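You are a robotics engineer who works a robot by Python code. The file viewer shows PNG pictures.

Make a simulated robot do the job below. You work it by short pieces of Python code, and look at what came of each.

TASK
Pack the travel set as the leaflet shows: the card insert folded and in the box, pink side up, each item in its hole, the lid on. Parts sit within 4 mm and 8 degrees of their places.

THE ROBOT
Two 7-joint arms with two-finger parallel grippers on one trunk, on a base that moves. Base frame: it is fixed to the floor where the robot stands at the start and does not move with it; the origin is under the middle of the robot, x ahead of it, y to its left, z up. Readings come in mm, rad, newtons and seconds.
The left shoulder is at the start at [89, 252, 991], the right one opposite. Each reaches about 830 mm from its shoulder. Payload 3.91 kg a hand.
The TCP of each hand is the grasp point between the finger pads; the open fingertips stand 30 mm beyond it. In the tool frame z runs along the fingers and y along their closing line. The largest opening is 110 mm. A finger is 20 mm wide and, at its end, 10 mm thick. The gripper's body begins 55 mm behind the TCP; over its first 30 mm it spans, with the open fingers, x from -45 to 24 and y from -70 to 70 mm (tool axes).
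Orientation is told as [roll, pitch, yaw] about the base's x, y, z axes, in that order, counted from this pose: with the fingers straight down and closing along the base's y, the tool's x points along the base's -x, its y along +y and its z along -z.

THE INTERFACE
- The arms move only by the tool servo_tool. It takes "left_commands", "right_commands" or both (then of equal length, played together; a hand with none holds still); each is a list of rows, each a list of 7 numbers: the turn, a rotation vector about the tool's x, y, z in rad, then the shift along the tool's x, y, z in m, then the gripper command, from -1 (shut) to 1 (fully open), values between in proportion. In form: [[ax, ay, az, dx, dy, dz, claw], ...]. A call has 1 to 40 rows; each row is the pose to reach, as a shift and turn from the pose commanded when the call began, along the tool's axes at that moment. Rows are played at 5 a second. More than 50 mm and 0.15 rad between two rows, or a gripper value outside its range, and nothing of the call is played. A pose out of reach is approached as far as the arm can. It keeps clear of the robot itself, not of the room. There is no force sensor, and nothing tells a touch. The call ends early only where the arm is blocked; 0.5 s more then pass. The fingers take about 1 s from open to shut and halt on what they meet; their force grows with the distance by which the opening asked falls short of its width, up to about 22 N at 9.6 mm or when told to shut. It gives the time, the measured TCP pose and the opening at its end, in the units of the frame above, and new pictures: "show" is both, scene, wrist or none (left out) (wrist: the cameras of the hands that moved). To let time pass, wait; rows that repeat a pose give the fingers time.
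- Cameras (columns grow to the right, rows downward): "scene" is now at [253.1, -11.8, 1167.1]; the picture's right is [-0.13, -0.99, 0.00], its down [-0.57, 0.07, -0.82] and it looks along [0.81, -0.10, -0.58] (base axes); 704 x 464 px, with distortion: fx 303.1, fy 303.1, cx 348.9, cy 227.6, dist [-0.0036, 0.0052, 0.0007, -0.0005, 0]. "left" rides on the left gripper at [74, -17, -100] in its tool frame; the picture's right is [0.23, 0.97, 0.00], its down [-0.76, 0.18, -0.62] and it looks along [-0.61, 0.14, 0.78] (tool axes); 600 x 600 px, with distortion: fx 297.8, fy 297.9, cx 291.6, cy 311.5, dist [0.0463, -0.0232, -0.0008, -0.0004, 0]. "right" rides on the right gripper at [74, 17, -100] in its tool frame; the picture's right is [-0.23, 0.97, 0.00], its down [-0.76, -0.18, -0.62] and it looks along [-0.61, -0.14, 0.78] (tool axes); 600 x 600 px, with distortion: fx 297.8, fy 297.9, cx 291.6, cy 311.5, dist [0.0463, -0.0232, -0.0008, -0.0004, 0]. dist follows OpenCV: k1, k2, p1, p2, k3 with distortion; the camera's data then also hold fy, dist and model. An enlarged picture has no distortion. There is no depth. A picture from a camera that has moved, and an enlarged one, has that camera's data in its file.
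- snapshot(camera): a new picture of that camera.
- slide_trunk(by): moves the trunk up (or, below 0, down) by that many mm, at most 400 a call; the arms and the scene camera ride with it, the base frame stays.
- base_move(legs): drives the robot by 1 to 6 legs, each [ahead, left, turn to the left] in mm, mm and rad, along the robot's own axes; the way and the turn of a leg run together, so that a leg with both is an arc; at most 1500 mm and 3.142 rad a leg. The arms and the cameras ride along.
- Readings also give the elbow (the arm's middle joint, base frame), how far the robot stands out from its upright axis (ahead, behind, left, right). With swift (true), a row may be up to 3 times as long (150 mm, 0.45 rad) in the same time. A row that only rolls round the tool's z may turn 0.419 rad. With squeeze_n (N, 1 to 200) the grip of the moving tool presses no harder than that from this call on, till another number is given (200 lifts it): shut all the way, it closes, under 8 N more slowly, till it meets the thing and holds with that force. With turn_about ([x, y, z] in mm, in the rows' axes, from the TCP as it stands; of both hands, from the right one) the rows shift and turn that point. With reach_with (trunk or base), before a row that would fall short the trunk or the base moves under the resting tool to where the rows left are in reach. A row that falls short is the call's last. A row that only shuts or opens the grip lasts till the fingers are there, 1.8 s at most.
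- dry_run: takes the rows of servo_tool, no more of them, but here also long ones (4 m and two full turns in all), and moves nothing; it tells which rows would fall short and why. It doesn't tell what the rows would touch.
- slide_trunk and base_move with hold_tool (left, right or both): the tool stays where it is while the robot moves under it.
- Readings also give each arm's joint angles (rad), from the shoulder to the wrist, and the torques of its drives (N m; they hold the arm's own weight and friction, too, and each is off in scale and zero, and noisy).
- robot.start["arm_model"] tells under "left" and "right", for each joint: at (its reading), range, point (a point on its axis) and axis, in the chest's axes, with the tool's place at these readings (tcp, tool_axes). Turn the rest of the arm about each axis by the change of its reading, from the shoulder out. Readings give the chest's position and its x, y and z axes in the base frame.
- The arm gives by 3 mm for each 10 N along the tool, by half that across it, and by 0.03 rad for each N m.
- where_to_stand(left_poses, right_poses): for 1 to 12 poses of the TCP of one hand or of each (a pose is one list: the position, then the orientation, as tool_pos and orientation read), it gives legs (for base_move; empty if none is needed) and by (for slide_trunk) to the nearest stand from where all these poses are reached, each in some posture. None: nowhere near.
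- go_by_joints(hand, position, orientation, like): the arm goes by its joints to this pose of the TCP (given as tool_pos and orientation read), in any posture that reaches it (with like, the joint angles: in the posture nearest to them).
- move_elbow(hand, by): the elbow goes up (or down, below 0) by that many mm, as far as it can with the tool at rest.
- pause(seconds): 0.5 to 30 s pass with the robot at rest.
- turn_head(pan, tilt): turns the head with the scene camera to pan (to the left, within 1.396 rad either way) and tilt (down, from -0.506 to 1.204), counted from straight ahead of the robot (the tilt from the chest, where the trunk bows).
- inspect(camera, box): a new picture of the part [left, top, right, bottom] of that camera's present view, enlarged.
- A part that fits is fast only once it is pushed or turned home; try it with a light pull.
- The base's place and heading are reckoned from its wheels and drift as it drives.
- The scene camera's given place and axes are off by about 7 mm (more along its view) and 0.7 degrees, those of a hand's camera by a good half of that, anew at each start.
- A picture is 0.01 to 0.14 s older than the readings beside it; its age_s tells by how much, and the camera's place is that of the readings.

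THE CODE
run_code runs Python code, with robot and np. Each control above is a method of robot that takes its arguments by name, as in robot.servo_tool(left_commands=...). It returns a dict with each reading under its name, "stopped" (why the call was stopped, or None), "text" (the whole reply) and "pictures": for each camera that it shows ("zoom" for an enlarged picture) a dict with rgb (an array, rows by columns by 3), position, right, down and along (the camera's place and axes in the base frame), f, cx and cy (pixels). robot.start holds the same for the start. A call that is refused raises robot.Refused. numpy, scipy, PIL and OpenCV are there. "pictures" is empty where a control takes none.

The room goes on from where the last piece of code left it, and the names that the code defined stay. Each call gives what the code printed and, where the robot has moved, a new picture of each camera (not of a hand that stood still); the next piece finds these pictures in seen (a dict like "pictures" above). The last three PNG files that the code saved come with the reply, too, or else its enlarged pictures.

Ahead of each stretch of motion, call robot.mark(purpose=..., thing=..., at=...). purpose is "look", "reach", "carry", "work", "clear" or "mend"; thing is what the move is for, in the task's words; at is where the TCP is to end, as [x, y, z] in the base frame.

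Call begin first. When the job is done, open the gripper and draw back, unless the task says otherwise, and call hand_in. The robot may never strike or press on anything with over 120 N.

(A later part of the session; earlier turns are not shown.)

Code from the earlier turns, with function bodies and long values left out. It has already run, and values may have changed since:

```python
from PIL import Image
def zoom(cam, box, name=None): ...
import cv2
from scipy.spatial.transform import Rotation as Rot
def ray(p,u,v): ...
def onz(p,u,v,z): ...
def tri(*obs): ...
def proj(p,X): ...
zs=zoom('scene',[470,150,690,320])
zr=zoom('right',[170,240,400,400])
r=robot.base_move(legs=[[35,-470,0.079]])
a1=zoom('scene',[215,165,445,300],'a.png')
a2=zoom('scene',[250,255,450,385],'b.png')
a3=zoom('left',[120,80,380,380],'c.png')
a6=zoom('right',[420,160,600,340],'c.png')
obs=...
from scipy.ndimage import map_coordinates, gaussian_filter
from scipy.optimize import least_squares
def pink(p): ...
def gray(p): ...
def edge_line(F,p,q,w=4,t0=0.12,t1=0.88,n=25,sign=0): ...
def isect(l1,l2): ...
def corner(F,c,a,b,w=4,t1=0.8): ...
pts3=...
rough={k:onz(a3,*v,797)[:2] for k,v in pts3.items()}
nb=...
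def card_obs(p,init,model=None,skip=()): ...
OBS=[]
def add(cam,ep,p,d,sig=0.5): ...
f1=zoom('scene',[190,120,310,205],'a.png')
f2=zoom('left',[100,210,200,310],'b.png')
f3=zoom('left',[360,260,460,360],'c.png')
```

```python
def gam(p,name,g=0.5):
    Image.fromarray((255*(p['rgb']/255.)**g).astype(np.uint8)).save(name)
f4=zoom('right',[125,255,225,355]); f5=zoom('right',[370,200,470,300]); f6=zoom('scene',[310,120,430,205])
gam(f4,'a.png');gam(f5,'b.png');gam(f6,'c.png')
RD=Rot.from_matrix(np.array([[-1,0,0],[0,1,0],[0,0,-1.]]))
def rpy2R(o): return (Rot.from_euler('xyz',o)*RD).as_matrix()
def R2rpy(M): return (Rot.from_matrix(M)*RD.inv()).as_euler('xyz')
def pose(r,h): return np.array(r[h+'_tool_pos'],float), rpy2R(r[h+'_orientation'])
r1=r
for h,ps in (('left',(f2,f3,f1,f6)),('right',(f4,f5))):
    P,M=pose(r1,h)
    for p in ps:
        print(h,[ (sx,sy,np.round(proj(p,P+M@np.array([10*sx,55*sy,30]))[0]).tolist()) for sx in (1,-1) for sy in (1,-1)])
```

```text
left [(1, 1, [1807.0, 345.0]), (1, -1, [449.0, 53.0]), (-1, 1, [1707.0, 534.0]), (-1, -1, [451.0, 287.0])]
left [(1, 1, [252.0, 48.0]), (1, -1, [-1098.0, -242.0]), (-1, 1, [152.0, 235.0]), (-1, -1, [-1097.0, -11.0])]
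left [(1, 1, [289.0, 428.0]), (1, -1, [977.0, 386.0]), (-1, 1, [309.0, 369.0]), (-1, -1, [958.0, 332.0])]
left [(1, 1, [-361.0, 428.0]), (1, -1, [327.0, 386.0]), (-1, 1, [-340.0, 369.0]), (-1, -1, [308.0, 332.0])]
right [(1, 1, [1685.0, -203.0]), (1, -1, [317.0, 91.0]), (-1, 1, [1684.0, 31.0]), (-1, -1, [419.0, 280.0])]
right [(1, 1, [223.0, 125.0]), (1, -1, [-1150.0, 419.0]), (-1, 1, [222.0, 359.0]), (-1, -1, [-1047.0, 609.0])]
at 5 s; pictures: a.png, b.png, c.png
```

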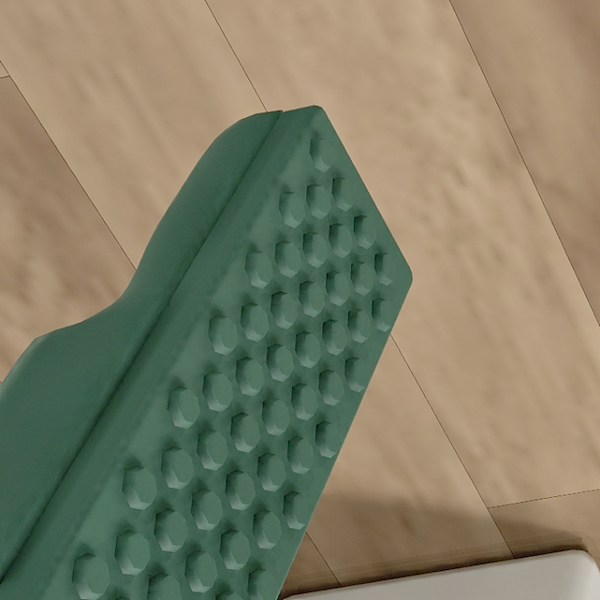

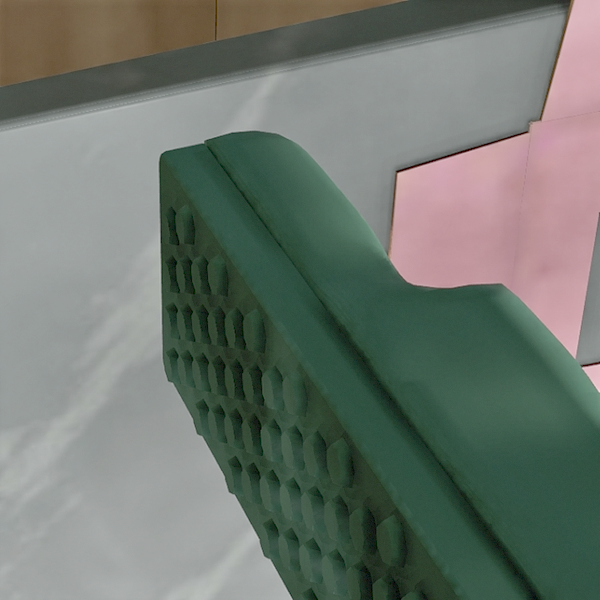

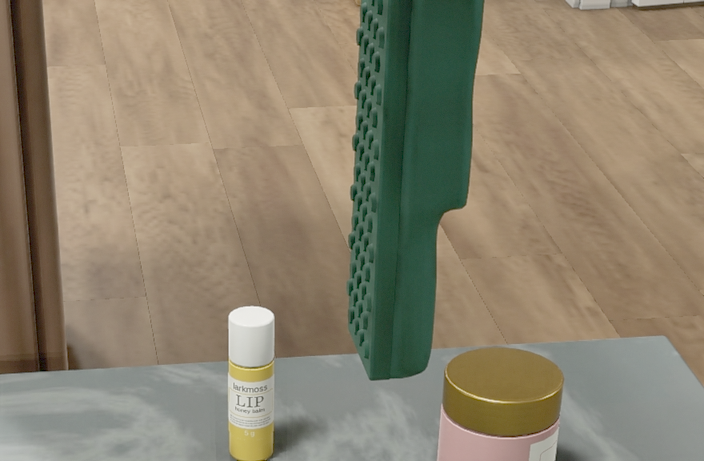

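```python
TIP=[] # cam, pic, P, M, width, sx, sy, u, v, sig
def addtip(cam,p,r,h,d,sig=3):
    P,M=pose(r,h)
    for (sx,sy),(u,v) in d.items(): TIP.append((cam,p,P,M,r[h+'_width'],sx,sy,u,v,sig))
addtip('left',f2,r1,'left',{(1,-1):(408,126),(-1,-1):(414,346)})
addtip('left',f3,r1,'left',{(1,1):(231,110),(-1,1):(135,290)})
addtip('right',f4,r1,'right',{(1,-1):(319,105),(-1,-1):(413,280)})
addtip('right',f5,r1,'right',{(1,1):(161,152),(-1,1):(164,372)})
addtip('scene',f1,r1,'left',{(1,1):(320,426),(-1,1):(336,372)})
addtip('scene',f6,r1,'left',{(1,-1):(369,380),(-1,-1):(348,326)})
CAMS=['scene','left','right']
CAL={c:np.zeros(6) for c in CAMS}
def camRT(p,c6):
    Rc=np.stack([p['right'],p['down'],p['along']],1).astype(float)
    U,_,Vt=np.linalg.svd(Rc);Rc=U@Vt
    return Rc@Rot.from_rotvec(c6[3:]).as_matrix(), np.array(p['position'],float)+Rc@c6[:3]
def fix(cam,p):
    Rc,o=camRT(p,CAL[cam]);q=dict(p);q.update(position=o,right=Rc[:,0],down=Rc[:,1],along=Rc[:,2]);return q
def normxy(p,u,v):
    x=(u-p['cx'])/p['f']; y=(v-p['cy'])/p.get('fy',p['f'])
    if p.get('dist') is not None:
        K=np.array([[p['f'],0,p['cx']],[0,p.get('fy',p['f']),p['cy']],[0,0,1]])
        x,y=cv2.undistortPoints(np.array([[[u,v]]],float),K,np.array(p['dist'],float))[0,0]
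    return np.array([x,y])
PLANES={'card':lambda k:k in rough,'rim':lambda k:k.startswith('b_')}
PTS={}
def BA(verbose=True,ref=1):
    names=sorted({o[3] for o in OBS}); eps=sorted({o[1] for o in OBS}-{ref})
    pics=[]
    for o in OBS+[(t[0],0,t[1]) for t in TIP]:
        key=tuple(np.round(o[2]['position'],2))
        if key not in pics: pics.append(key)
    for k in names:
        if k not in PTS:
            oo=[(fix(o[0],o[2]),o[4],o[5]) for o in OBS if o[3]==k]
            PTS[k]=tri(*oo)[0] if len(oo)>1 else onz(*oo[0],800)
    pl=list(PLANES)
    x0=np.concatenate([np.concatenate([CAL[c] for c in CAMS]),[9.5,0.7,29.5],np.zeros(3*len(eps)),np.zeros(6*len(pics)),[np.mean([PTS[k][2] for k in names if PLANES[q](k)]) for q in pl],np.concatenate([PTS[k] for k in names])])
    nx=[normxy(o[2],o[4],o[5]) for o in OBS]; nt=[normxy(t[1],t[7],t[8]) for t in TIP]
    def unpack(x):
        i=18;cal={c:x[6*j:6*j+6] for j,c in enumerate(CAMS)};tip=x[i:i+3];i+=3
        ep={e:x[i+3*j:i+3*j+3] for j,e in enumerate(eps)};i+=3*len(eps)
        pn={e:x[i+6*j:i+6*j+6] for j,e in enumerate(pics)};i+=6*len(pics)
        pz=dict(zip(pl,x[i:i+len(pl)]));i+=len(pl)
        return cal,tip,ep,pn,pz,dict(zip(names,x[i:].reshape(-1,3)))
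    def res(x,det=False):
        cal,tip,ep,pn,pz,P=unpack(x);R=[];cache={}
        def cam(c,p,noise=True):
            key=tuple(np.round(p['position'],2))
            if (key,noise) not in cache: cache[key,noise]=camRT(p,cal[c]+(pn[key] if noise else 0))
            return cache[key,noise]
        for o,n in zip(OBS,nx):
            X=P[o[3]]
            if o[1]!=ref:
                e=ep[o[1]];X=X+np.array([e[0]-e[2]*(X[1]+470),e[1]+e[2]*(X[0]-50),0])
            Rc,c=cam(o[0],o[2]);Y=Rc.T@(X-c);R+=list((Y[:2]/Y[2]-n)*o[2]['f']/o[6])
        for t,n in zip(TIP,nt):
            X=t[2]+t[3]@np.array([t[5]*tip[0],t[6]*(t[4]/2+tip[1]),tip[2]])
            Rc,c=cam(t[0],t[1],t[0]=='scene');Y=Rc.T@(X-c);R+=list((Y[:2]/Y[2]-n)*t[1]['f']/t[9])
        if det: return np.array(R)
        for c,(a,b) in zip(CAMS,[(4,.007),(2.5,.0045),(2.5,.0045)]): R+=list(cal[c][:3]/a)+list(cal[c][3:]/b)
        R+=list((tip-[9.5,0.7,29.7])/[0.7,0.7,0.5])
        for e in ep.values(): R+=list(e/[8,8,.008])
        for e in pn.values(): R+=list(e[:3]/0.3)+list(e[3:]/0.001)
        for q in pl: R+=[(P[k][2]-pz[q])/0.2 for k in names if PLANES[q](k)]
        return np.array(R)
    s=least_squares(res,x0,loss='soft_l1',f_scale=2,x_scale='jac',max_nfev=30)
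    cal,tip,ep,pn,pz,P=unpack(s.x);CAL.update({c:cal[c].copy() for c in CAMS});PTS.update(P)
    sd=np.sqrt(np.diag(np.linalg.pinv(s.jac.T@s.jac)));sdv=unpack(sd)
    d=res(s.x,True).reshape(-1,2)
    if verbose:
        print('cal',{c:(np.round(cal[c][:3],1),np.round(cal[c][3:],4)) for c in CAMS},'tip',tip,'ep',ep,'planes',pz,'sd',sdv[4],'rms',np.sqrt((d**2).mean()))
        for o,e in zip(OBS,d):
            if np.abs(e).max()>3: print('  out',o[0],o[1],o[3],e)
        print('tipres',np.round(d[len(OBS):],1).tolist())
    return P,sdv[5],ep
P,sd,ep=BA()
for k in P: print(k,P[k],sd[k])
```

```text
cal {'scene': (array([-7. ,  0.4,  1.4]), array([0.001, 0.003, 0.005])), 'left': (array([ 1.9, -4.7, -0.4]), array([0.001, 0.002, 0.005])), 'right': (array([ 2.8,  0.5, -8. ]), array([ 0.001, -0.003,  0.001]))} tip [ 9.777  0.768 29.755] ep {0: array([-1.757,  3.583,  0.007])} planes {'card': np.float64(799.3940696352954), 'rim': np.float64(843.9757398329847)} sd {'card': np.float64(1.0819026251329888), 'rim': np.float64(1.1235816856180207)} rms 0.3900304174375742
tipres [[0.4, -0.2], [0.2, 0.7], [-0.7, -0.3], [-0.3, -0.7], [-0.8, 0.3], [-0.3, 0.4], [0.4, 0.2], [0.8, -1.1], [-0.1, 0.2], [0.5, -1.1], [-0.3, -0.0], [-0.6, 0.3]]
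Lf [ 636.727 -350.817  799.378] [1.226 0.539 1.091]
Ln [ 559.639 -355.256  799.405] [1.095 0.512 1.084]
Rf [ 650.556 -594.598  799.371] [1.203 0.506 1.103]
Rn [ 573.366 -599.079  799.389] [1.031 0.405 1.081]
b_fl [ 783.991 -377.536  843.994] [1.592 0.672 1.129]
b_fr [ 799.342 -568.675  843.925] [1.762 0.82  1.14 ]
b_nl [ 684.602 -385.489  843.997] [1.307 0.561 1.122]
b_nr [ 699.138 -576.702  843.986] [1.436 0.764 1.135]
fL [ 676.132 -385.956  799.382] [1.297 0.504 1.112]
fR [ 685.548 -555.287  799.417] [1.288 0.495 1.104]
nL [ 524.37  -394.752  799.375] [1.03  0.453 1.084]
nR [ 533.821 -563.914  799.458] [0.989 0.377 1.084]
r_fl [ 636.318 -518.559  799.449] [1.155 0.403 1.091]
r_fr [ 637.864 -544.209  799.328] [1.175 0.439 1.101]
r_nl [ 578.577 -521.829  799.459] [1.059 0.377 1.09 ]
r_nr [ 580.187 -547.571  799.315] [1.053 0.381 1.086]
at 5 s; pictures: none, as the robot has not moved
```

```python
b1=zoom('left',[230,260,330,360]); b2=zoom('right',[520,260,600,340]); b3=zoom('scene',[280,210,350,285])
gam(b1,'a.png',0.9);gam(b2,'b.png',0.9);gam(b3,'c.png',0.9)
```

```text
at 5 s; pictures: a.png, b.png, c.png
```

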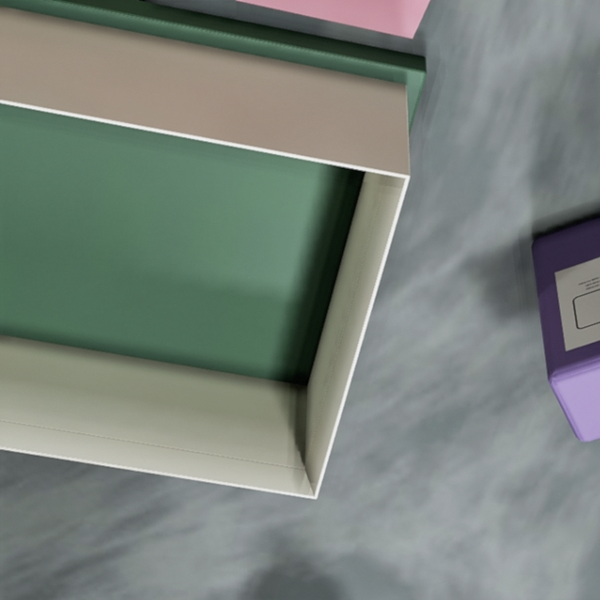

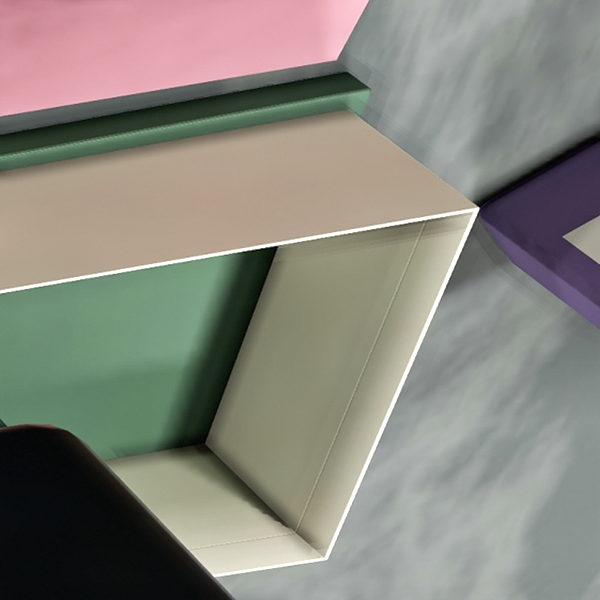

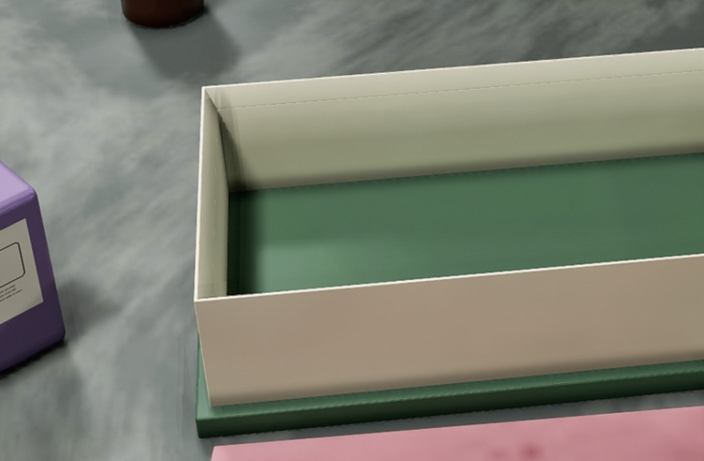

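```python
F=lambda c,p:fix(c,p)
for k,(u1,u2,u3) in {'floor fl':((306,385),(206,445),(229,191)),'chamf fl':((304,469),(297,533),(221,108)),'rim fl':((317,499),(328,558),(202,86)),'rim nl':((410,176),(480,208),(194,301)),'wall bot nl':((406,84),(349,110),(210,404)),'plinth top':((426,71),(371,89),(196,418)),'plinth bot':((425,57),(346,72),(198,438))}.items():
    print(k,tri((F('left',b1),*u1),(F('right',b2),*u2),(F('scene',b3),*u3)))
def rectify(p,c,ex,ey,W,H,s=4):
    # picture of the plane through c; columns along ex, rows along ey
    u,v=np.meshgrid((np.arange(W*s)+.5)/s-W/2,(np.arange(H*s)+.5)/s-H/2)
    X=np.array(c)+u.reshape(-1,1)*np.array(ex)+v.reshape(-1,1)*np.array(ey)
    Y=X-np.array(p['position']);z=Y@p['along'];x=Y@p['right']/z;y=Y@p['down']/z
    if p.get('dist') is not None:
        k=p['dist'];r2=x*x+y*y;f=1+k[0]*r2+k[1]*r2*r2
        x,y=x*f+2*k[2]*x*y+k[3]*(r2+2*x*x),y*f+k[2]*(r2+2*y*y)+2*k[3]*x*y
    U=(x*p['f']+p['cx']).reshape(H*s,W*s).astype(np.float32);V=(y*p.get('fy',p['f'])+p['cy']).reshape(H*s,W*s).astype(np.float32)
    return cv2.remap(p['rgb'],U,V,cv2.INTER_CUBIC)
C0=np.mean([P[k] for k in ('nL','nR','fL','fR','Ln','Lf','Rn','Rf')],0)
d=(P['Lf']+P['Ln']-P['Rf']-P['Rn'])+(P['nL']+P['fL']-P['nR']-P['fR']); cyaw=np.arctan2(-d[0],d[1])
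def Rz(a): return Rot.from_euler('z',a).as_matrix()
print('card',C0,cyaw)
CM={k:Rz(cyaw).T@(P[k]-C0) for k in nb}
for k in CM: print(k,CM[k])
im=rectify(F('left',a3),C0,-Rz(cyaw)[:,1],-Rz(cyaw)[:,0],260,170,4)
Image.fromarray(im).save('a.png')
m=((im[...,0].astype(int)-im[...,1])>22).astype(np.uint8)
cs,hier=cv2.findContours(m,cv2.RETR_CCOMP,cv2.CHAIN_APPROX_NONE)
for c,h in zip(cs,hier[0]):
    if cv2.contourArea(c)>2000 and h[3]>=0:
        q=(c[:,0,:]+.5)/4-[130,85];q=np.stack([-q[:,1],-q[:,0]],1)
        Mo=cv2.moments(q.astype(np.float32));ce=np.array([Mo['m10'],Mo['m01']])/Mo['m00'];rr=np.linalg.norm(q-ce,axis=1)
        print('hole',ce,'r',rr.min(),rr.max(),'ext',q.min(0),q.max(0))
for uv in [(0,7),(140,43),(480,137),(599,169)]: print('edge',onz(F('left',a3),*uv,798.3))
for uv in [(0,409),(128,400),(600,345),(703,334)]: print('edge',onz(F('scene',a2),*uv,798.3))
```

```text
floor fl (array([ 778.88 , -382.095,  807.491]), [0.5, 0.6, 0.2])
chamf fl (array([ 778.368, -382.549,  839.786]), [0.8, 0.8, 0.4])
rim fl (array([ 782.783, -377.391,  844.751]), [0.7, 1.0, 0.4])
rim nl (array([ 683.553, -385.266,  844.649]), [0.5, 0.7, 0.2])
wall bot nl (array([ 683.266, -385.449,  807.491]), [0.3, 0.8, 0.5])
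plinth top (array([ 679.144, -381.925,  806.475]), [0.3, 0.8, 0.5])
plinth bot (array([ 679.86 , -381.496,  798.423]), [0.5, 0.8, 0.4])
card [ 605.02  -474.957  799.397] 0.05613692117698447
nL [-76.023  84.604  -0.022]
nR [-76.078 -84.822   0.061]
Ln [-38.594 122.059   0.008]
Lf [ 38.623 122.166  -0.019]
Rn [ -38.569 -122.15    -0.008]
Rf [  38.752 -122.007   -0.026]
fR [ 75.895 -84.721   0.02 ]
fL [75.994 84.871 -0.015]
r_nl [-29.031 -45.314   0.062]
r_nr [-28.868 -71.106  -0.082]
r_fl [ 28.802 -45.289   0.052]
r_fr [ 28.907 -70.986  -0.069]
hole [-23.139 -12.477] r 10.141943452079447 10.652530088192028 ext [-33.375 -22.875] [-12.875  -2.125]
hole [-0.149 54.693] r 24.657647829904285 25.658867629274386 ext [-25.125  29.875] [24.625 79.625]
hole [ -0.171 -58.46 ] r 12.834974039194066 31.163746651126807 ext [-28.875 -71.375] [ 28.625 -45.625]
hole [15.89   1.602] r 15.56877627548284 16.32221352740377 ext [  0.125 -14.125] [31.625 17.375]
edge [ 542.791 -632.52   798.3  ]
edge [ 537.501 -566.941  798.3  ]
edge [ 526.108 -387.846  798.3  ]
edge [ 521.209 -317.612  798.3  ]
edge [ 525.67 -347.07  798.3 ]
edge [ 526.409 -392.551  798.3  ]
edge [ 537.954 -567.918  798.3  ]
edge [ 540.196 -608.137  798.3  ]
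at 5 s; pictures: a.png
```

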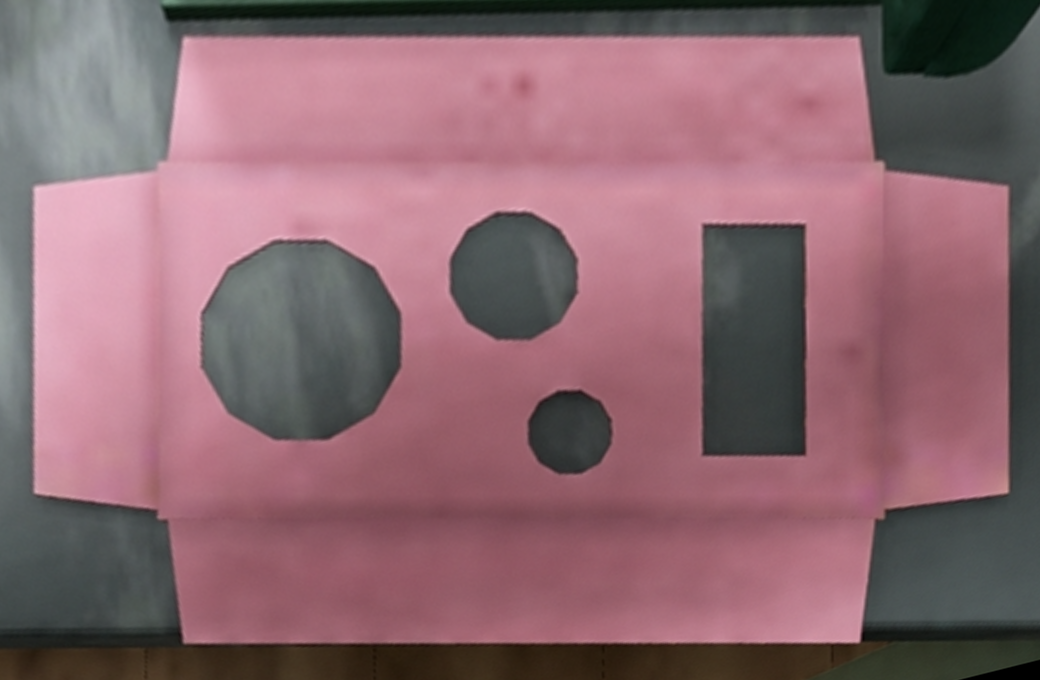

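```python
q1=zoom('scene',[110,60,330,205],'a.png'); q2=zoom('left',[400,330,600,530],'b.png')
Image.fromarray(robot.start['pictures']['scene']['rgb']).resize((1408,928),Image.LANCZOS).save('c.png')
```

```text
at 5 s; pictures: a.png, b.png, c.png
```

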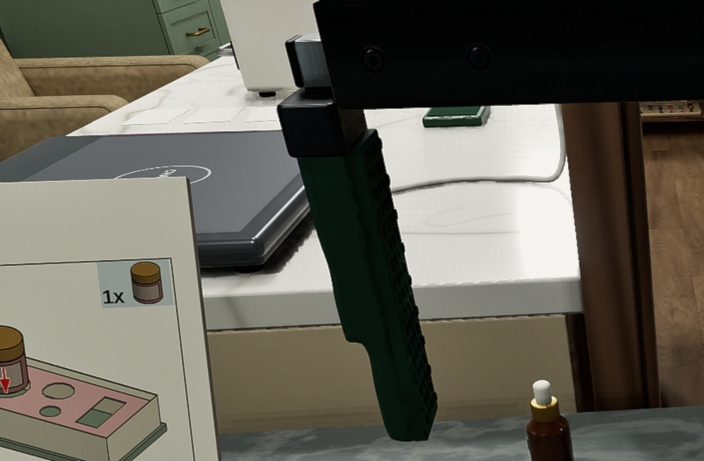

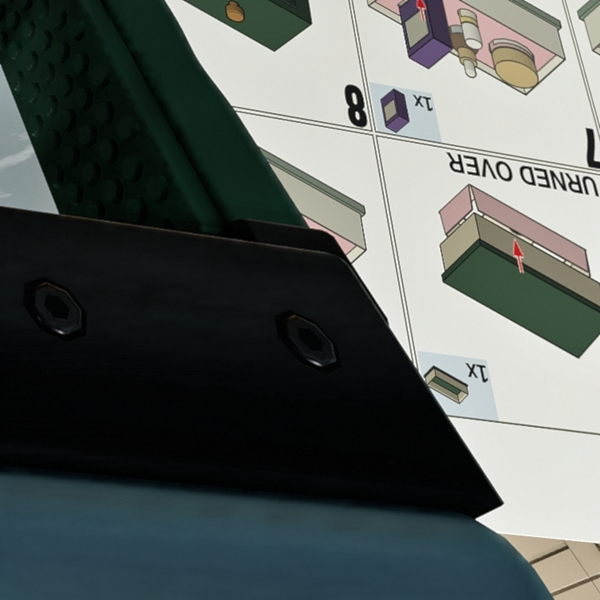

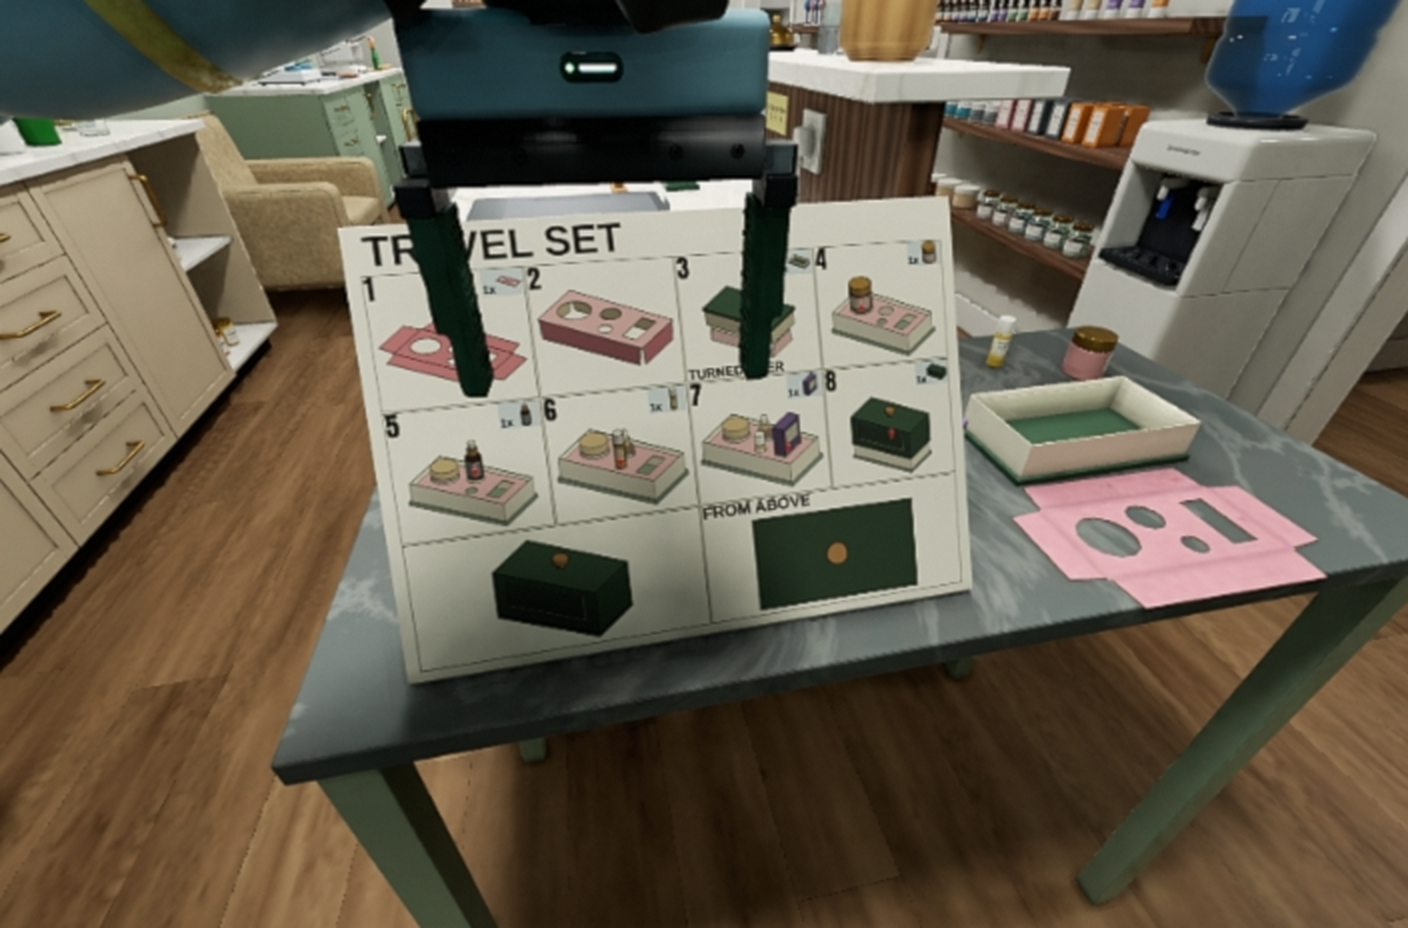

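```python
from scipy.spatial.transform import Slerp
from scipy.interpolate import PchipInterpolator
AM=robot.start['arm_model']; LAST=dict(r1)
def rod(a,t):
    K=np.array([[0,-a[2],a[1]],[a[2],0,-a[0]],[-a[1],a[0],0]]);return np.eye(3)+np.sin(t)*K+(1-np.cos(t))*K@K
def chest(r=None):
    r=r or LAST; A=np.array(r['chest axes'],float).T;U,_,Vt=np.linalg.svd(A);return np.array(r['chest position'],float),U@Vt
def fk(h,q,ch=None,jac=False):
    m=AM[h];c,A=ch or chest();R=np.eye(3);t=np.zeros(3);ps=[];ax=[]
    for i in range(7):
        a=np.array(m['axis'][i]);a=a/np.linalg.norm(a);p=np.array(m['point'][i])
        ps.append(c+A@(R@p+t));ax.append(A@R@a)
        Ri=rod(a,q[i]-m['at'][i]);t=R@(p-Ri@p)+t;R=R@Ri
    P=c+A@(R@np.array(m['tcp'])+t);M=A@R@np.array(m['tool_axes']).T
    if jac: return P,M,np.array([np.r_[np.cross(a,P-p)/200,a] for a,p in zip(ax,ps)]).T,ps
    return P,M
def ik(h,P,M,q0,ch=None,it=60,center=0.03):
    q=np.array(q0,float);rg=np.array(AM[h]['range']);mid=rg.mean(1);half=(rg[:,1]-rg[:,0])/2
    for k in range(it):
        p,m,J,ps=fk(h,q,ch,True);e=np.r_[(P-p)/200,Rot.from_matrix(M@m.T).as_rotvec()]
        Jp=J.T@np.linalg.inv(J@J.T+1e-3*np.eye(6));g=-((q-mid)/half)**5*center*(k<it-8)
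        dq=Jp@e+(np.eye(7)-np.linalg.pinv(J)@J)@g*5
        dq*=min(1,0.3/(np.abs(dq).max()+1e-9));q=np.clip(q+dq,rg[:,0],rg[:,1])
    p,m,J,ps=fk(h,q,ch,True)
    return q,np.linalg.norm(P-p),np.linalg.norm(Rot.from_matrix(M@m.T).as_rotvec()),ps
for h in ('left','right'): print(fk(h,LAST[h+'_joint angles'])[0],LAST[h+'_tool_pos'])
CMD={h:[*pose(r1,h),1.0] for h in ('left','right')}
def grip(w): return float(np.clip(w/55-1,-1,1))
def tool(z,x):
    z=np.array(z,float);z/=np.linalg.norm(z);x=np.array(x,float);x=x-z*(x@z);x/=np.linalg.norm(x);return np.stack([x,np.cross(z,x),z],1)
def down(yaw,pitch=0,roll=0): return rpy2R([roll,pitch,yaw])
def path(h,wps,v=38,w=0.12,n=None,start=None,ease=True):
    # wps: (pos,R,grip); a smooth path through them, as a list of poses
    W=[start or CMD[h]]+[list(x) for x in wps]
    for i in range(1,len(W)):
        for j in range(3):
            if W[i][j] is None: W[i][j]=W[i-1][j]
    Ps=np.array([x[0] for x in W],float);Rs=Rot.from_matrix([x[1] for x in W]);G=np.array([x[2] for x in W],float)
    dt=np.maximum(np.maximum(np.linalg.norm(np.diff(Ps,axis=0),axis=1)/v,(Rs[:-1].inv()*Rs[1:]).magnitude()/w),1e-3)
    T=np.r_[0,np.cumsum(dt)];N=n or int(np.ceil(T[-1]+(2 if ease else 0)))
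    u=np.arange(1,N+1)/N
    if ease:
        a=min(0.5,2.0/N);vm=1/(1-a);s=np.where(u<a,vm*u*u/(2*a),np.where(u>1-a,1-vm*(1-u)**2/(2*a),vm*(u-a/2)))
    else: s=u
    t=np.clip(s*T[-1],0,T[-1]);pp=PchipInterpolator(T,Ps)(t) if len(W)>2 else Ps[0]+np.outer(s,Ps[1]-Ps[0])
    rr=Slerp(T,Rs)(t).as_matrix();gg=np.interp(t,T,G)
    return [[pp[i],rr[i],float(gg[i])] for i in range(N)]
def rows(h,poses):
    P0,M0,_=CMD[h]
    return [[*map(float,Rot.from_matrix(M0.T@M).as_rotvec()),*map(float,M0.T@(np.array(P)-P0)/1000),float(np.clip(g,-1,1))] for P,M,g in poses]
def pad(L,R):
    if L and R:
        n=max(len(L),len(R));L=L+[L[-1]]*(n-len(L));R=R+[R[-1]]*(n-len(R))
    return L,R
def status(r):
    for h in ('left','right'):
        P,M=pose(r,h);print(h,P,'rpy',r[h+'_orientation'],'w',r[h+'_width'],'err',np.round(P-CMD[h][0],1),np.round(Rot.from_matrix(M@CMD[h][1].T).as_rotvec(),3),'q',np.round(r[h+'_joint angles'],2),'elb',r[h+'_elbow'])
    print('t',r['t'],'stopped',r['stopped'],'chest',r['chest position'])
def play(L=None,R=None,quiet=False,**kw):
    L,R=pad(L,R);n=len(L or R)
    for i in range(0,n,40):
        a={}
        if L: a['left_commands']=rows('left',L[i:i+40])
        if R: a['right_commands']=rows('right',R[i:i+40])
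        r=robot.servo_tool(**a,**kw);LAST.update({k:v for k,v in r.items() if k!='pictures'})
        for h,X in (('left',L),('right',R)):
            if X: CMD[h]=list(X[i:i+40][-1])
        if r['stopped']:
            print('STOPPED',r['text']);status(r)
            for h,X in (('left',L),('right',R)):
                if X: CMD[h][0],CMD[h][1]=pose(r,h)
            return r
    if not quiet: status(r)
    return r
def dry(L=None,R=None):
    L,R=pad(L,R);a={}
    def thin(X): return X if len(X)<=40 else [X[int(round(i))] for i in np.linspace(0,len(X)-1,40)]
    if L: a['left_commands']=rows('left',thin(L))
    if R: a['right_commands']=rows('right',thin(R))
    r=robot.dry_run(**a);print('dry:',r['text']);return r
def sim(h,poses,q0=None,every=4,ch=None):
    q=np.array(q0 if q0 is not None else LAST[h+'_joint angles'])
    for i,(P,M,g) in enumerate(poses):
        q,e,ea,ps=ik(h,P,M,q,ch,it=20)
        if i%every==0 or i==len(poses)-1 or e>2: print(h,i,np.round(P),np.round(q,2),'e',round(e,1),round(ea,3),'elb',np.round(ps[3]),'wr',np.round(ps[5]))
    return q
ZT=798.3
Rc=Rz(cyaw)
ex,ey,ez=Rc.T
for side in (1,-1):
    Mg=tool(ex,side*ey); Pg=C0+Rc@np.array([-68-42,10,0])
    pr=path('right',[(Pg-ex*70,Mg,0.0),(Pg,Mg,0)])
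    print('camera side',side);sim('right',pr);dry(R=pr)
pl=path('left',[(C0+Rc@np.array([36,0,60]),down(cyaw),0),(C0+Rc@np.array([36,0,30]),None,None),(C0+Rc@np.array([-32,0,30]),None,None)])
sim('left',pl);dry(L=pl)
```

```text
[ 552.14  -440.094 1068.712] [553.2, -439.4, 1067.8]
[ 435.187 -798.331 1123.439] [435.1, -798.4, 1122.7]
camera side 1
right 0 [ 435. -790. 1114.] [ 0.66  2.22  0.61  1.91  2.42 -1.8   0.67] e 0.0 0.0 elb [ 201. -974. 1206.] wr [ 432. -794. 1304.]
right 4 [ 430. -682. 1000.] [ 0.47  2.06  0.79  2.42  2.15 -1.22  1.39] e 0.0 0.0 elb [  233. -1001.  1159.] wr [ 377. -728. 1176.]
right 5 [ 429. -657.  973.] [ 0.4   2.07  0.81  2.51  1.99 -1.06  1.62] e 8.7 0.022 elb [ 246. -997. 1161.] wr [ 366. -713. 1147.]
right 6 [ 428. -633.  948.] [ 0.33  2.11  0.81  2.51  1.76 -0.93  1.91] e 52.7 0.125 elb [ 260. -988. 1167.] wr [ 376. -704. 1133.]
right 7 [ 427. -611.  925.] [ 0.22  2.15  0.84  2.51  1.45 -0.89  2.25] e 94.6 0.22 elb [ 281. -978. 1169.] wr [ 386. -693. 1115.]
right 8 [ 427. -591.  904.] [-0.02  2.17  0.98  2.51  1.13 -1.01  2.57] e 127.0 0.302 elb [ 323. -970. 1146.] wr [ 397. -677. 1086.]
right 9 [ 426. -572.  885.] [-0.36  2.23  1.16  2.51  0.85 -1.25  2.8 ] e 143.4 0.361 elb [ 375. -953. 1105.] wr [ 404. -652. 1042.]
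right 10 [ 426. -555.  868.] [-0.69  2.35  1.3   2.51  0.6  -1.53  2.92] e 138.4 0.379 elb [ 427. -919. 1045.] wr [ 397. -617.  986.]
right 11 [ 425. -539.  852.] [-0.97  2.5   1.35  2.51  0.35 -1.79  2.95] e 116.8 0.348 elb [ 459. -876.  977.] wr [ 371. -583.  934.]
right 12 [ 425. -525.  838.] [-1.15  2.57  1.34  2.51  0.09 -1.95  2.92] e 104.8 0.337 elb [ 461. -856.  922.] wr [ 346. -571.  894.]
right 13 [ 425. -512.  827.] [-1.15  2.57  1.24  2.51 -0.09 -2.01  2.99] e 114.9 0.341 elb [ 460. -856.  919.] wr [ 338. -577.  873.]
right 14 [ 425. -502.  817.] [-1.15  2.57  1.2   2.51 -0.24 -2.01  3.  ] e 121.4 0.293 elb [ 460. -857.  919.] wr [ 335. -579.  866.]
right 15 [ 425. -493.  810.] [-1.15  2.57  1.19  2.51 -0.4  -2.01  3.  ] e 131.8 0.27 elb [ 459. -857.  918.] wr [ 334. -580.  863.]
right 16 [ 425. -485.  804.] [-1.15  2.57  1.21  2.51 -0.58 -2.01  2.93] e 152.4 0.333 elb [ 460. -857.  919.] wr [ 335. -579.  866.]
right 17 [ 425. -479.  801.] [-1.15  2.57  1.24  2.51 -0.82 -2.01  2.76] e 186.2 0.515 elb [ 460. -856.  919.] wr [ 338. -577.  873.]
right 18 [ 425. -475.  799.] [-1.15  2.57  1.26  2.49 -1.12 -2.01  2.53] e 224.9 0.769 elb [ 460. -856.  920.] wr [ 345. -573.  875.]
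right 19 [ 448. -473.  799.] [-1.15  2.57  1.26  2.44 -0.88 -2.01  2.82] e 197.1 0.524 elb [ 460. -856.  920.] wr [ 360. -569.  868.]
right 20 [ 484. -471.  799.] [-1.15  2.57  1.26  2.36 -0.67 -2.01  3.  ] e 172.7 0.37 elb [ 460. -856.  920.] wr [ 383. -564.  858.]
right 21 [ 495. -471.  799.] [-1.15  2.57  1.27  2.33 -0.64 -2.01  3.  ] e 171.6 0.373 elb [ 460. -856.  920.] wr [ 390. -562.  858.]
dry: right hand would fall short: row 6, 7, 8, 9, 10, 11, 12, 13, 14, 15, 16, 17, 18, 19, 20, 21, 22 (row 6: joint 4 at its end (1 is at the shoulder); short by 7.0 mm and 0.017 rad; another posture of the arm reaches the last pose; with reach_with the robot looks for a place from which the rows are in reach)
camera side -1
right 0 [ 435. -790. 1114.] [ 0.66  2.23  0.61  1.92  2.41 -1.8   0.64] e 0.0 0.0 elb [ 201. -971. 1210.] wr [ 431. -788. 1304.]
right 4 [ 430. -682. 1000.] [ 0.32  2.35  0.98  2.4   2.07 -1.47  1.03] e 0.0 0.0 elb [ 274. -932. 1226.] wr [ 371. -644. 1176.]
right 6 [ 428. -633.  948.] [ 0.02  2.55  1.19  2.51  1.81 -1.49  1.33] e 3.2 0.01 elb [ 351. -869. 1225.] wr [ 342. -582. 1111.]
right 7 [ 427. -611.  925.] [-0.21  2.57  1.33  2.51  1.66 -1.66  1.47] e 21.7 0.128 elb [ 398. -861. 1183.] wr [ 345. -571. 1091.]
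right 8 [ 427. -590.  904.] [-0.4   2.57  1.4   2.51  1.53 -1.84  1.57] e 50.9 0.266 elb [ 431. -858. 1138.] wr [ 354. -568. 1066.]
right 9 [ 426. -572.  885.] [-0.58  2.57  1.42  2.51  1.4  -2.01  1.64] e 83.8 0.405 elb [ 452. -856. 1092.] wr [ 363. -566. 1033.]
right 10 [ 426. -554.  867.] [-0.63  2.57  1.33  2.51  1.3  -2.01  1.71] e 109.3 0.543 elb [ 457. -856. 1075.] wr [ 369. -569. 1002.]
right 11 [ 425. -539.  852.] [-0.68  2.57  1.24  2.51  1.23 -2.01  1.81] e 136.1 0.699 elb [ 461. -856. 1058.] wr [ 372. -574.  970.]
right 12 [ 425. -525.  838.] [-0.74  2.57  1.16  2.51  1.21 -2.01  1.94] e 163.1 0.886 elb [ 465. -857. 1037.] wr [ 370. -580.  939.]
right 13 [ 425. -512.  827.] [-0.83  2.57  1.12  2.51  1.28 -2.01  2.14] e 192.8 1.142 elb [ 468. -857. 1011.] wr [ 364. -584.  912.]
right 14 [ 425. -502.  817.] [-0.91  2.57  1.09  2.45  1.46 -2.01  2.39] e 227.0 1.492 elb [ 468. -857.  986.] wr [ 375. -582.  882.]
right 15 [ 425. -492.  810.] [-1.    2.57  1.06  2.31  1.69 -2.01  2.61] e 257.5 1.857 elb [ 466. -858.  958.] wr [ 401. -580.  841.]
right 16 [ 425. -485.  804.] [-1.11  2.57  1.01  2.11  1.92 -2.01  2.78] e 282.2 2.197 elb [ 460. -859.  927.] wr [ 433. -589.  779.]
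right 17 [ 425. -479.  801.] [-1.15  2.57  0.9   1.84  2.14 -2.01  2.95] e 302.8 2.536 elb [ 456. -861.  911.] wr [ 482. -629.  709.]
right 18 [ 425. -475.  799.] [-1.15  2.57  0.75  1.68  2.26 -2.01  3.  ] e 332.0 2.699 elb [ 454. -863.  908.] wr [ 501. -679.  665.]
right 19 [ 448. -473.  799.] [-1.15  2.57  0.71  1.65  2.26 -2.01  3.  ] e 355.8 2.707 elb [ 453. -864.  908.] wr [ 503. -696.  654.]
right 20 [ 484. -471.  799.] [-1.15  2.57  0.66  1.62  2.21 -2.01  3.  ] e 387.2 2.684 elb [ 452. -865.  907.] wr [ 502. -710.  645.]
right 21 [ 495. -471.  799.] [-1.15  2.57  0.65  1.59  2.19 -2.01  3.  ] e 397.2 2.691 elb [ 452. -866.  907.] wr [ 508. -717.  642.]
dry: right hand would fall short: row 7, 8, 9, 10, 11, 12, 13, 14, 15, 16, 17, 18, 19, 20, 21, 22 (row 7: the arm would meet the robot's body; short by 26.0 mm and 0.087 rad; another posture of the arm reaches the last pose; with reach_with the robot looks for a place from which the rows are in reach)
left 0 [ 560. -442. 1060.] [ 2.67  0.12 -1.43  1.26 -1.17  1.88 -1.9 ] e 0.0 0.0 elb [ 421. -187. 1145.] wr [ 560. -442. 1250.]
left 4 [ 628. -468.  939.] [ 2.49  0.   -1.59  1.09 -1.3   1.68 -2.05] e 0.0 0.0 elb [ 446. -223. 1086.] wr [ 628. -468. 1129.]
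left 8 [ 624. -474.  829.] [ 2.31  0.03 -1.64  1.21 -1.45  1.54 -1.99] e 0.0 0.0 elb [ 458. -214. 1024.] wr [ 624. -474. 1019.]
left 10 [ 573. -477.  829.] [ 2.32  0.1  -1.64  1.46 -1.45  1.53 -1.81] e 0.0 0.0 elb [ 456. -191. 1029.] wr [ 573. -477. 1019.]
dry: every row is in reach
at 5 s; pictures: scene
```

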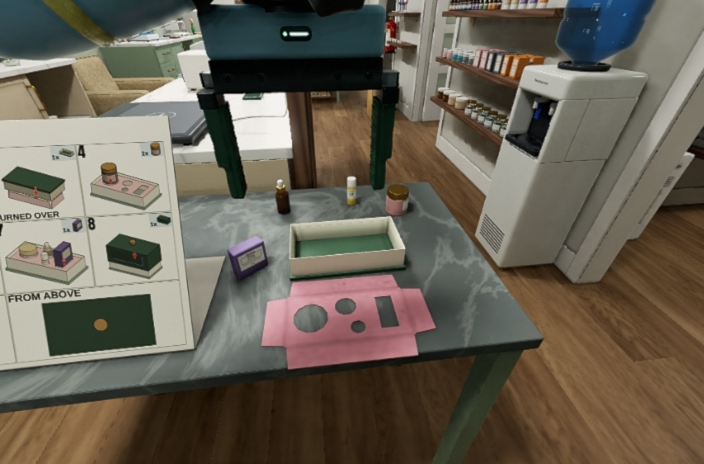

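```python
rng=np.random.default_rng(0)
def sols(h,P,M,n=40,ch=None,center=0.03):
    rg=np.array(AM[h]['range']);out=[]
    for i in range(n):
        q,e,ea,ps=ik(h,P,M,rg[:,0]+(rg[:,1]-rg[:,0])*rng.random(7),ch,it=70,center=center)
        if e<1 and ea<0.01 and not any(np.abs(q-o[0]).max()<0.35 for o in out): out.append((q,np.minimum(q-rg[:,0],rg[:,1]-q).min(),ps[3],ps[5]))
    return sorted(out,key=lambda o:-o[1])
for side in (1,-1):
    Mg=tool(ex,side*ey); Pg=C0+Rc@np.array([-68-42-50,10,0])
    print('side',side)
    for q,mg,el,wr in sols('right',Pg,Mg)[:7]: print(np.round(q,2),round(mg,2),np.round(el),np.round(wr))
    print(robot.where_to_stand(right_poses=[[*Pg,*R2rpy(Mg)]])['text'])
```

```text
side 1
[ 0.48  0.09 -1.06  2.3   1.79  1.12 -0.64] 0.22 [ 128. -728.  659.] [ 255. -485.  799.]
[ 0.36  0.02 -0.97  2.3  -1.39 -0.97  2.47] 0.22 [  89. -708.  666.] [ 255. -485.  799.]
legs: [[75.0, -75.0, 0.0]]
by: 100.0
side -1
[ 0.37  0.02 -0.98  2.3   1.75  0.98  2.47] 0.22 [  91. -709.  665.] [ 255. -485.  799.]
[ 0.67  0.18 -1.2   2.3  -1.29 -1.33 -0.58] 0.22 [ 190. -752.  660.] [ 255. -485.  799.]
[ 1.1   0.27 -1.53  2.3  -1.13 -1.76 -0.43] 0.22 [ 316. -770.  699.] [ 255. -485.  799.]
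[-0.01 -0.29 -0.76  2.3  -1.51 -0.46 -0.77] 0.11 [ -14. -618.  727.] [ 255. -485.  799.]
legs: []
by: 0.0
at 5 s; pictures: scene
```

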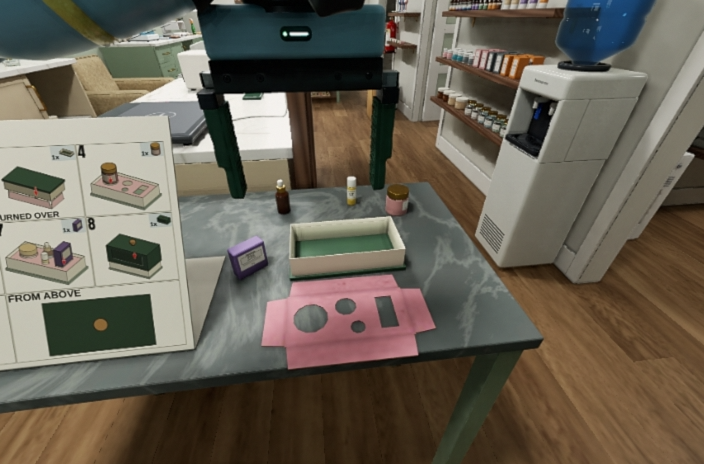

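```python
robot.mark(purpose="reach", thing="card insert", at=[553,-439,1068])
r=robot.slide_trunk(by=150,hold_tool='both')
LAST.update({k:v for k,v in r.items() if k!='pictures'})
print(r['text'])
```

```text
t: 7.5
left_tool_pos: [552.9, -438.6, 1068.0]
left_orientation: [-0.001, 0.003, 0.074]
left_width: 109.8
left_joint angles: [2.203, 0.176, -1.415, 1.456, -1.431, 1.77, -1.834]
left_joint torques: [20.97, 1.81, 8.33, -0.64, -0.02, -0.05, -0.2]
left_elbow: [424.9, -161.8, 1190.7]
right_tool_pos: [435.5, -797.1, 1122.3]
right_orientation: [0.001, 0.0, 0.075]
right_width: 109.9
right_joint angles: [0.396, 2.114, 0.407, 2.162, 2.189, -1.508, 0.705]
right_joint torques: [7.8, 13.58, 4.27, -4.47, -0.04, -0.21, -0.13]
right_elbow: [198.3, -995.2, 1314.5]
trunk travel left (down, up): [-400.0, 114.0]
robot x, y, heading: [55.5, -474.7, 0.075]
stands out: [544.0, 292.0, 347.0, 612.0]
chest position: [102.3, -470.7, 1143.7]
chest axes: [[0.8889, 0.0668, -0.4532], [-0.0749, 0.9972, 0.0], [0.4519, 0.0339, 0.8914]]
head pan, tilt: [-0.126, 0.614]
at 7 s; pictures: scene
```

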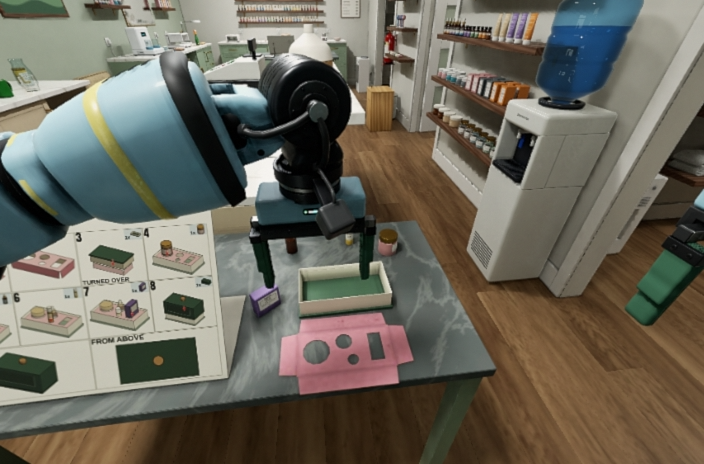

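```python
for h in CMD: CMD[h][0],CMD[h][1]=pose(LAST,h)
c1=zoom('scene',[265,300,425,405])
card3={k:PTS[k] for k in nb}
def card_obs3(cam,p,C,Rk,skip=()):
    uv={k:proj(fix(cam,p),C+Rk@np.r_[v[:2],0])[0] for k,v in CM.items()}
    return card_obs(p,uv,CMx,skip)
CMx={k:v[:2] for k,v in CM.items()}
CMx.update(nLi=(-44.7,88.2),nRi=(-44.7,-88.2),fLi=(44.7,88.2),fRi=(44.7,-88.2),Lni=(-42.2,90.7),Lfi=(42.2,90.7),Rni=(-42.2,-90.7),Rfi=(42.2,-90.7))
CMx={k:np.array(v,float) for k,v in CMx.items()}
d=card_obs3('scene',c1,C0,Rc)
for k in d: print(k,np.round(d[k]-proj(fix('scene',c1),PTS[k])[0],1),end='; ')
add('scene',1,c1,d); P,sd,ep=BA()
print(np.mean([P[k] for k in ('nL','nR','fL','fR','Ln','Lf','Rn','Rf')],0))
for side in (1,-1):
    Mg=tool(ex,side*ey); Pg=C0+Rc@np.array([-68-42-50,10,0])
    print('side',side)
    for q,mg,el,wr in sols('right',Pg,Mg)[:7]: print(np.round(q,2),round(mg,2),np.round(el),np.round(wr))
    print(robot.where_to_stand(right_poses=[[*Pg,*R2rpy(Mg)]])['text'])
```

```text
nL [-1.3  0.6]; nR [-1.6  0.1]; Ln [-1.2  0.6]; Lf [-1.1  0.6]; Rn [-1.7  0.1]; Rf [-1.4  0.4]; fR [-1.6  0.2]; fL [-1.1  0.5]; r_nl [-1.5  0.2]; r_nr [-1.2  0.3]; r_fl [-1.5  0.2]; r_fr [-1.2  0.2]; cal {'scene': (array([-6.9,  0.3,  1.4]), array([0.001, 0.003, 0.006])), 'left': (array([ 1.9, -4.7, -0.4]), array([0.001, 0.002, 0.005])), 'right': (array([ 2.9,  0.5, -8. ]), array([ 0.001, -0.003,  0.001]))} tip [ 9.776  0.766 29.757] ep {0: array([-1.87 ,  3.851,  0.006])} planes {'card': np.float64(799.564403175176), 'rim': np.float64(844.1159485489072)} sd {'card': np.float64(1.0323078698970352), 'rim': np.float64(1.0785788621970278)} rms 0.3765089497545639
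tipres [[0.4, -0.2], [0.1, 0.7], [-0.7, -0.3], [-0.3, -0.6], [-0.8, 0.3], [-0.3, 0.4], [0.4, 0.2], [0.7, -1.1], [-0.2, 0.2], [0.4, -1.1], [-0.3, -0.0], [-0.6, 0.3]]
[ 604.865 -474.959  799.568]
side 1
[ 0.54  0.28 -1.24  1.88  1.75  1.28 -0.07] 0.63 [ 177. -783.  809.] [ 255. -485.  799.]
[ 0.21  0.09 -0.87  1.88  1.49  0.87 -0.09] 0.49 [  73. -734.  807.] [ 255. -485.  799.]
[-0.1  -0.3  -0.48  1.88 -2.33 -0.37 -2.86] 0.1 [ -17. -619.  857.] [ 255. -485.  799.]
[-0.11 -0.31 -0.48  1.88  0.79  0.36  0.3 ] 0.09 [ -17. -617.  858.] [ 255. -485.  799.]
legs: [[0.0, 0.0, 0.262]]
by: 0.0
side -1
[ 0.62  0.3  -1.32  1.88 -1.34 -1.35 -0.05] 0.63 [ 199. -788.  813.] [ 255. -485.  799.]
[ 0.19  0.07 -0.84  1.88 -1.68 -0.84 -0.09] 0.47 [  65. -728.  809.] [ 255. -485.  799.]
legs: []
by: 0.0
at 7 s; pictures: scene, 041_zoom.png
```

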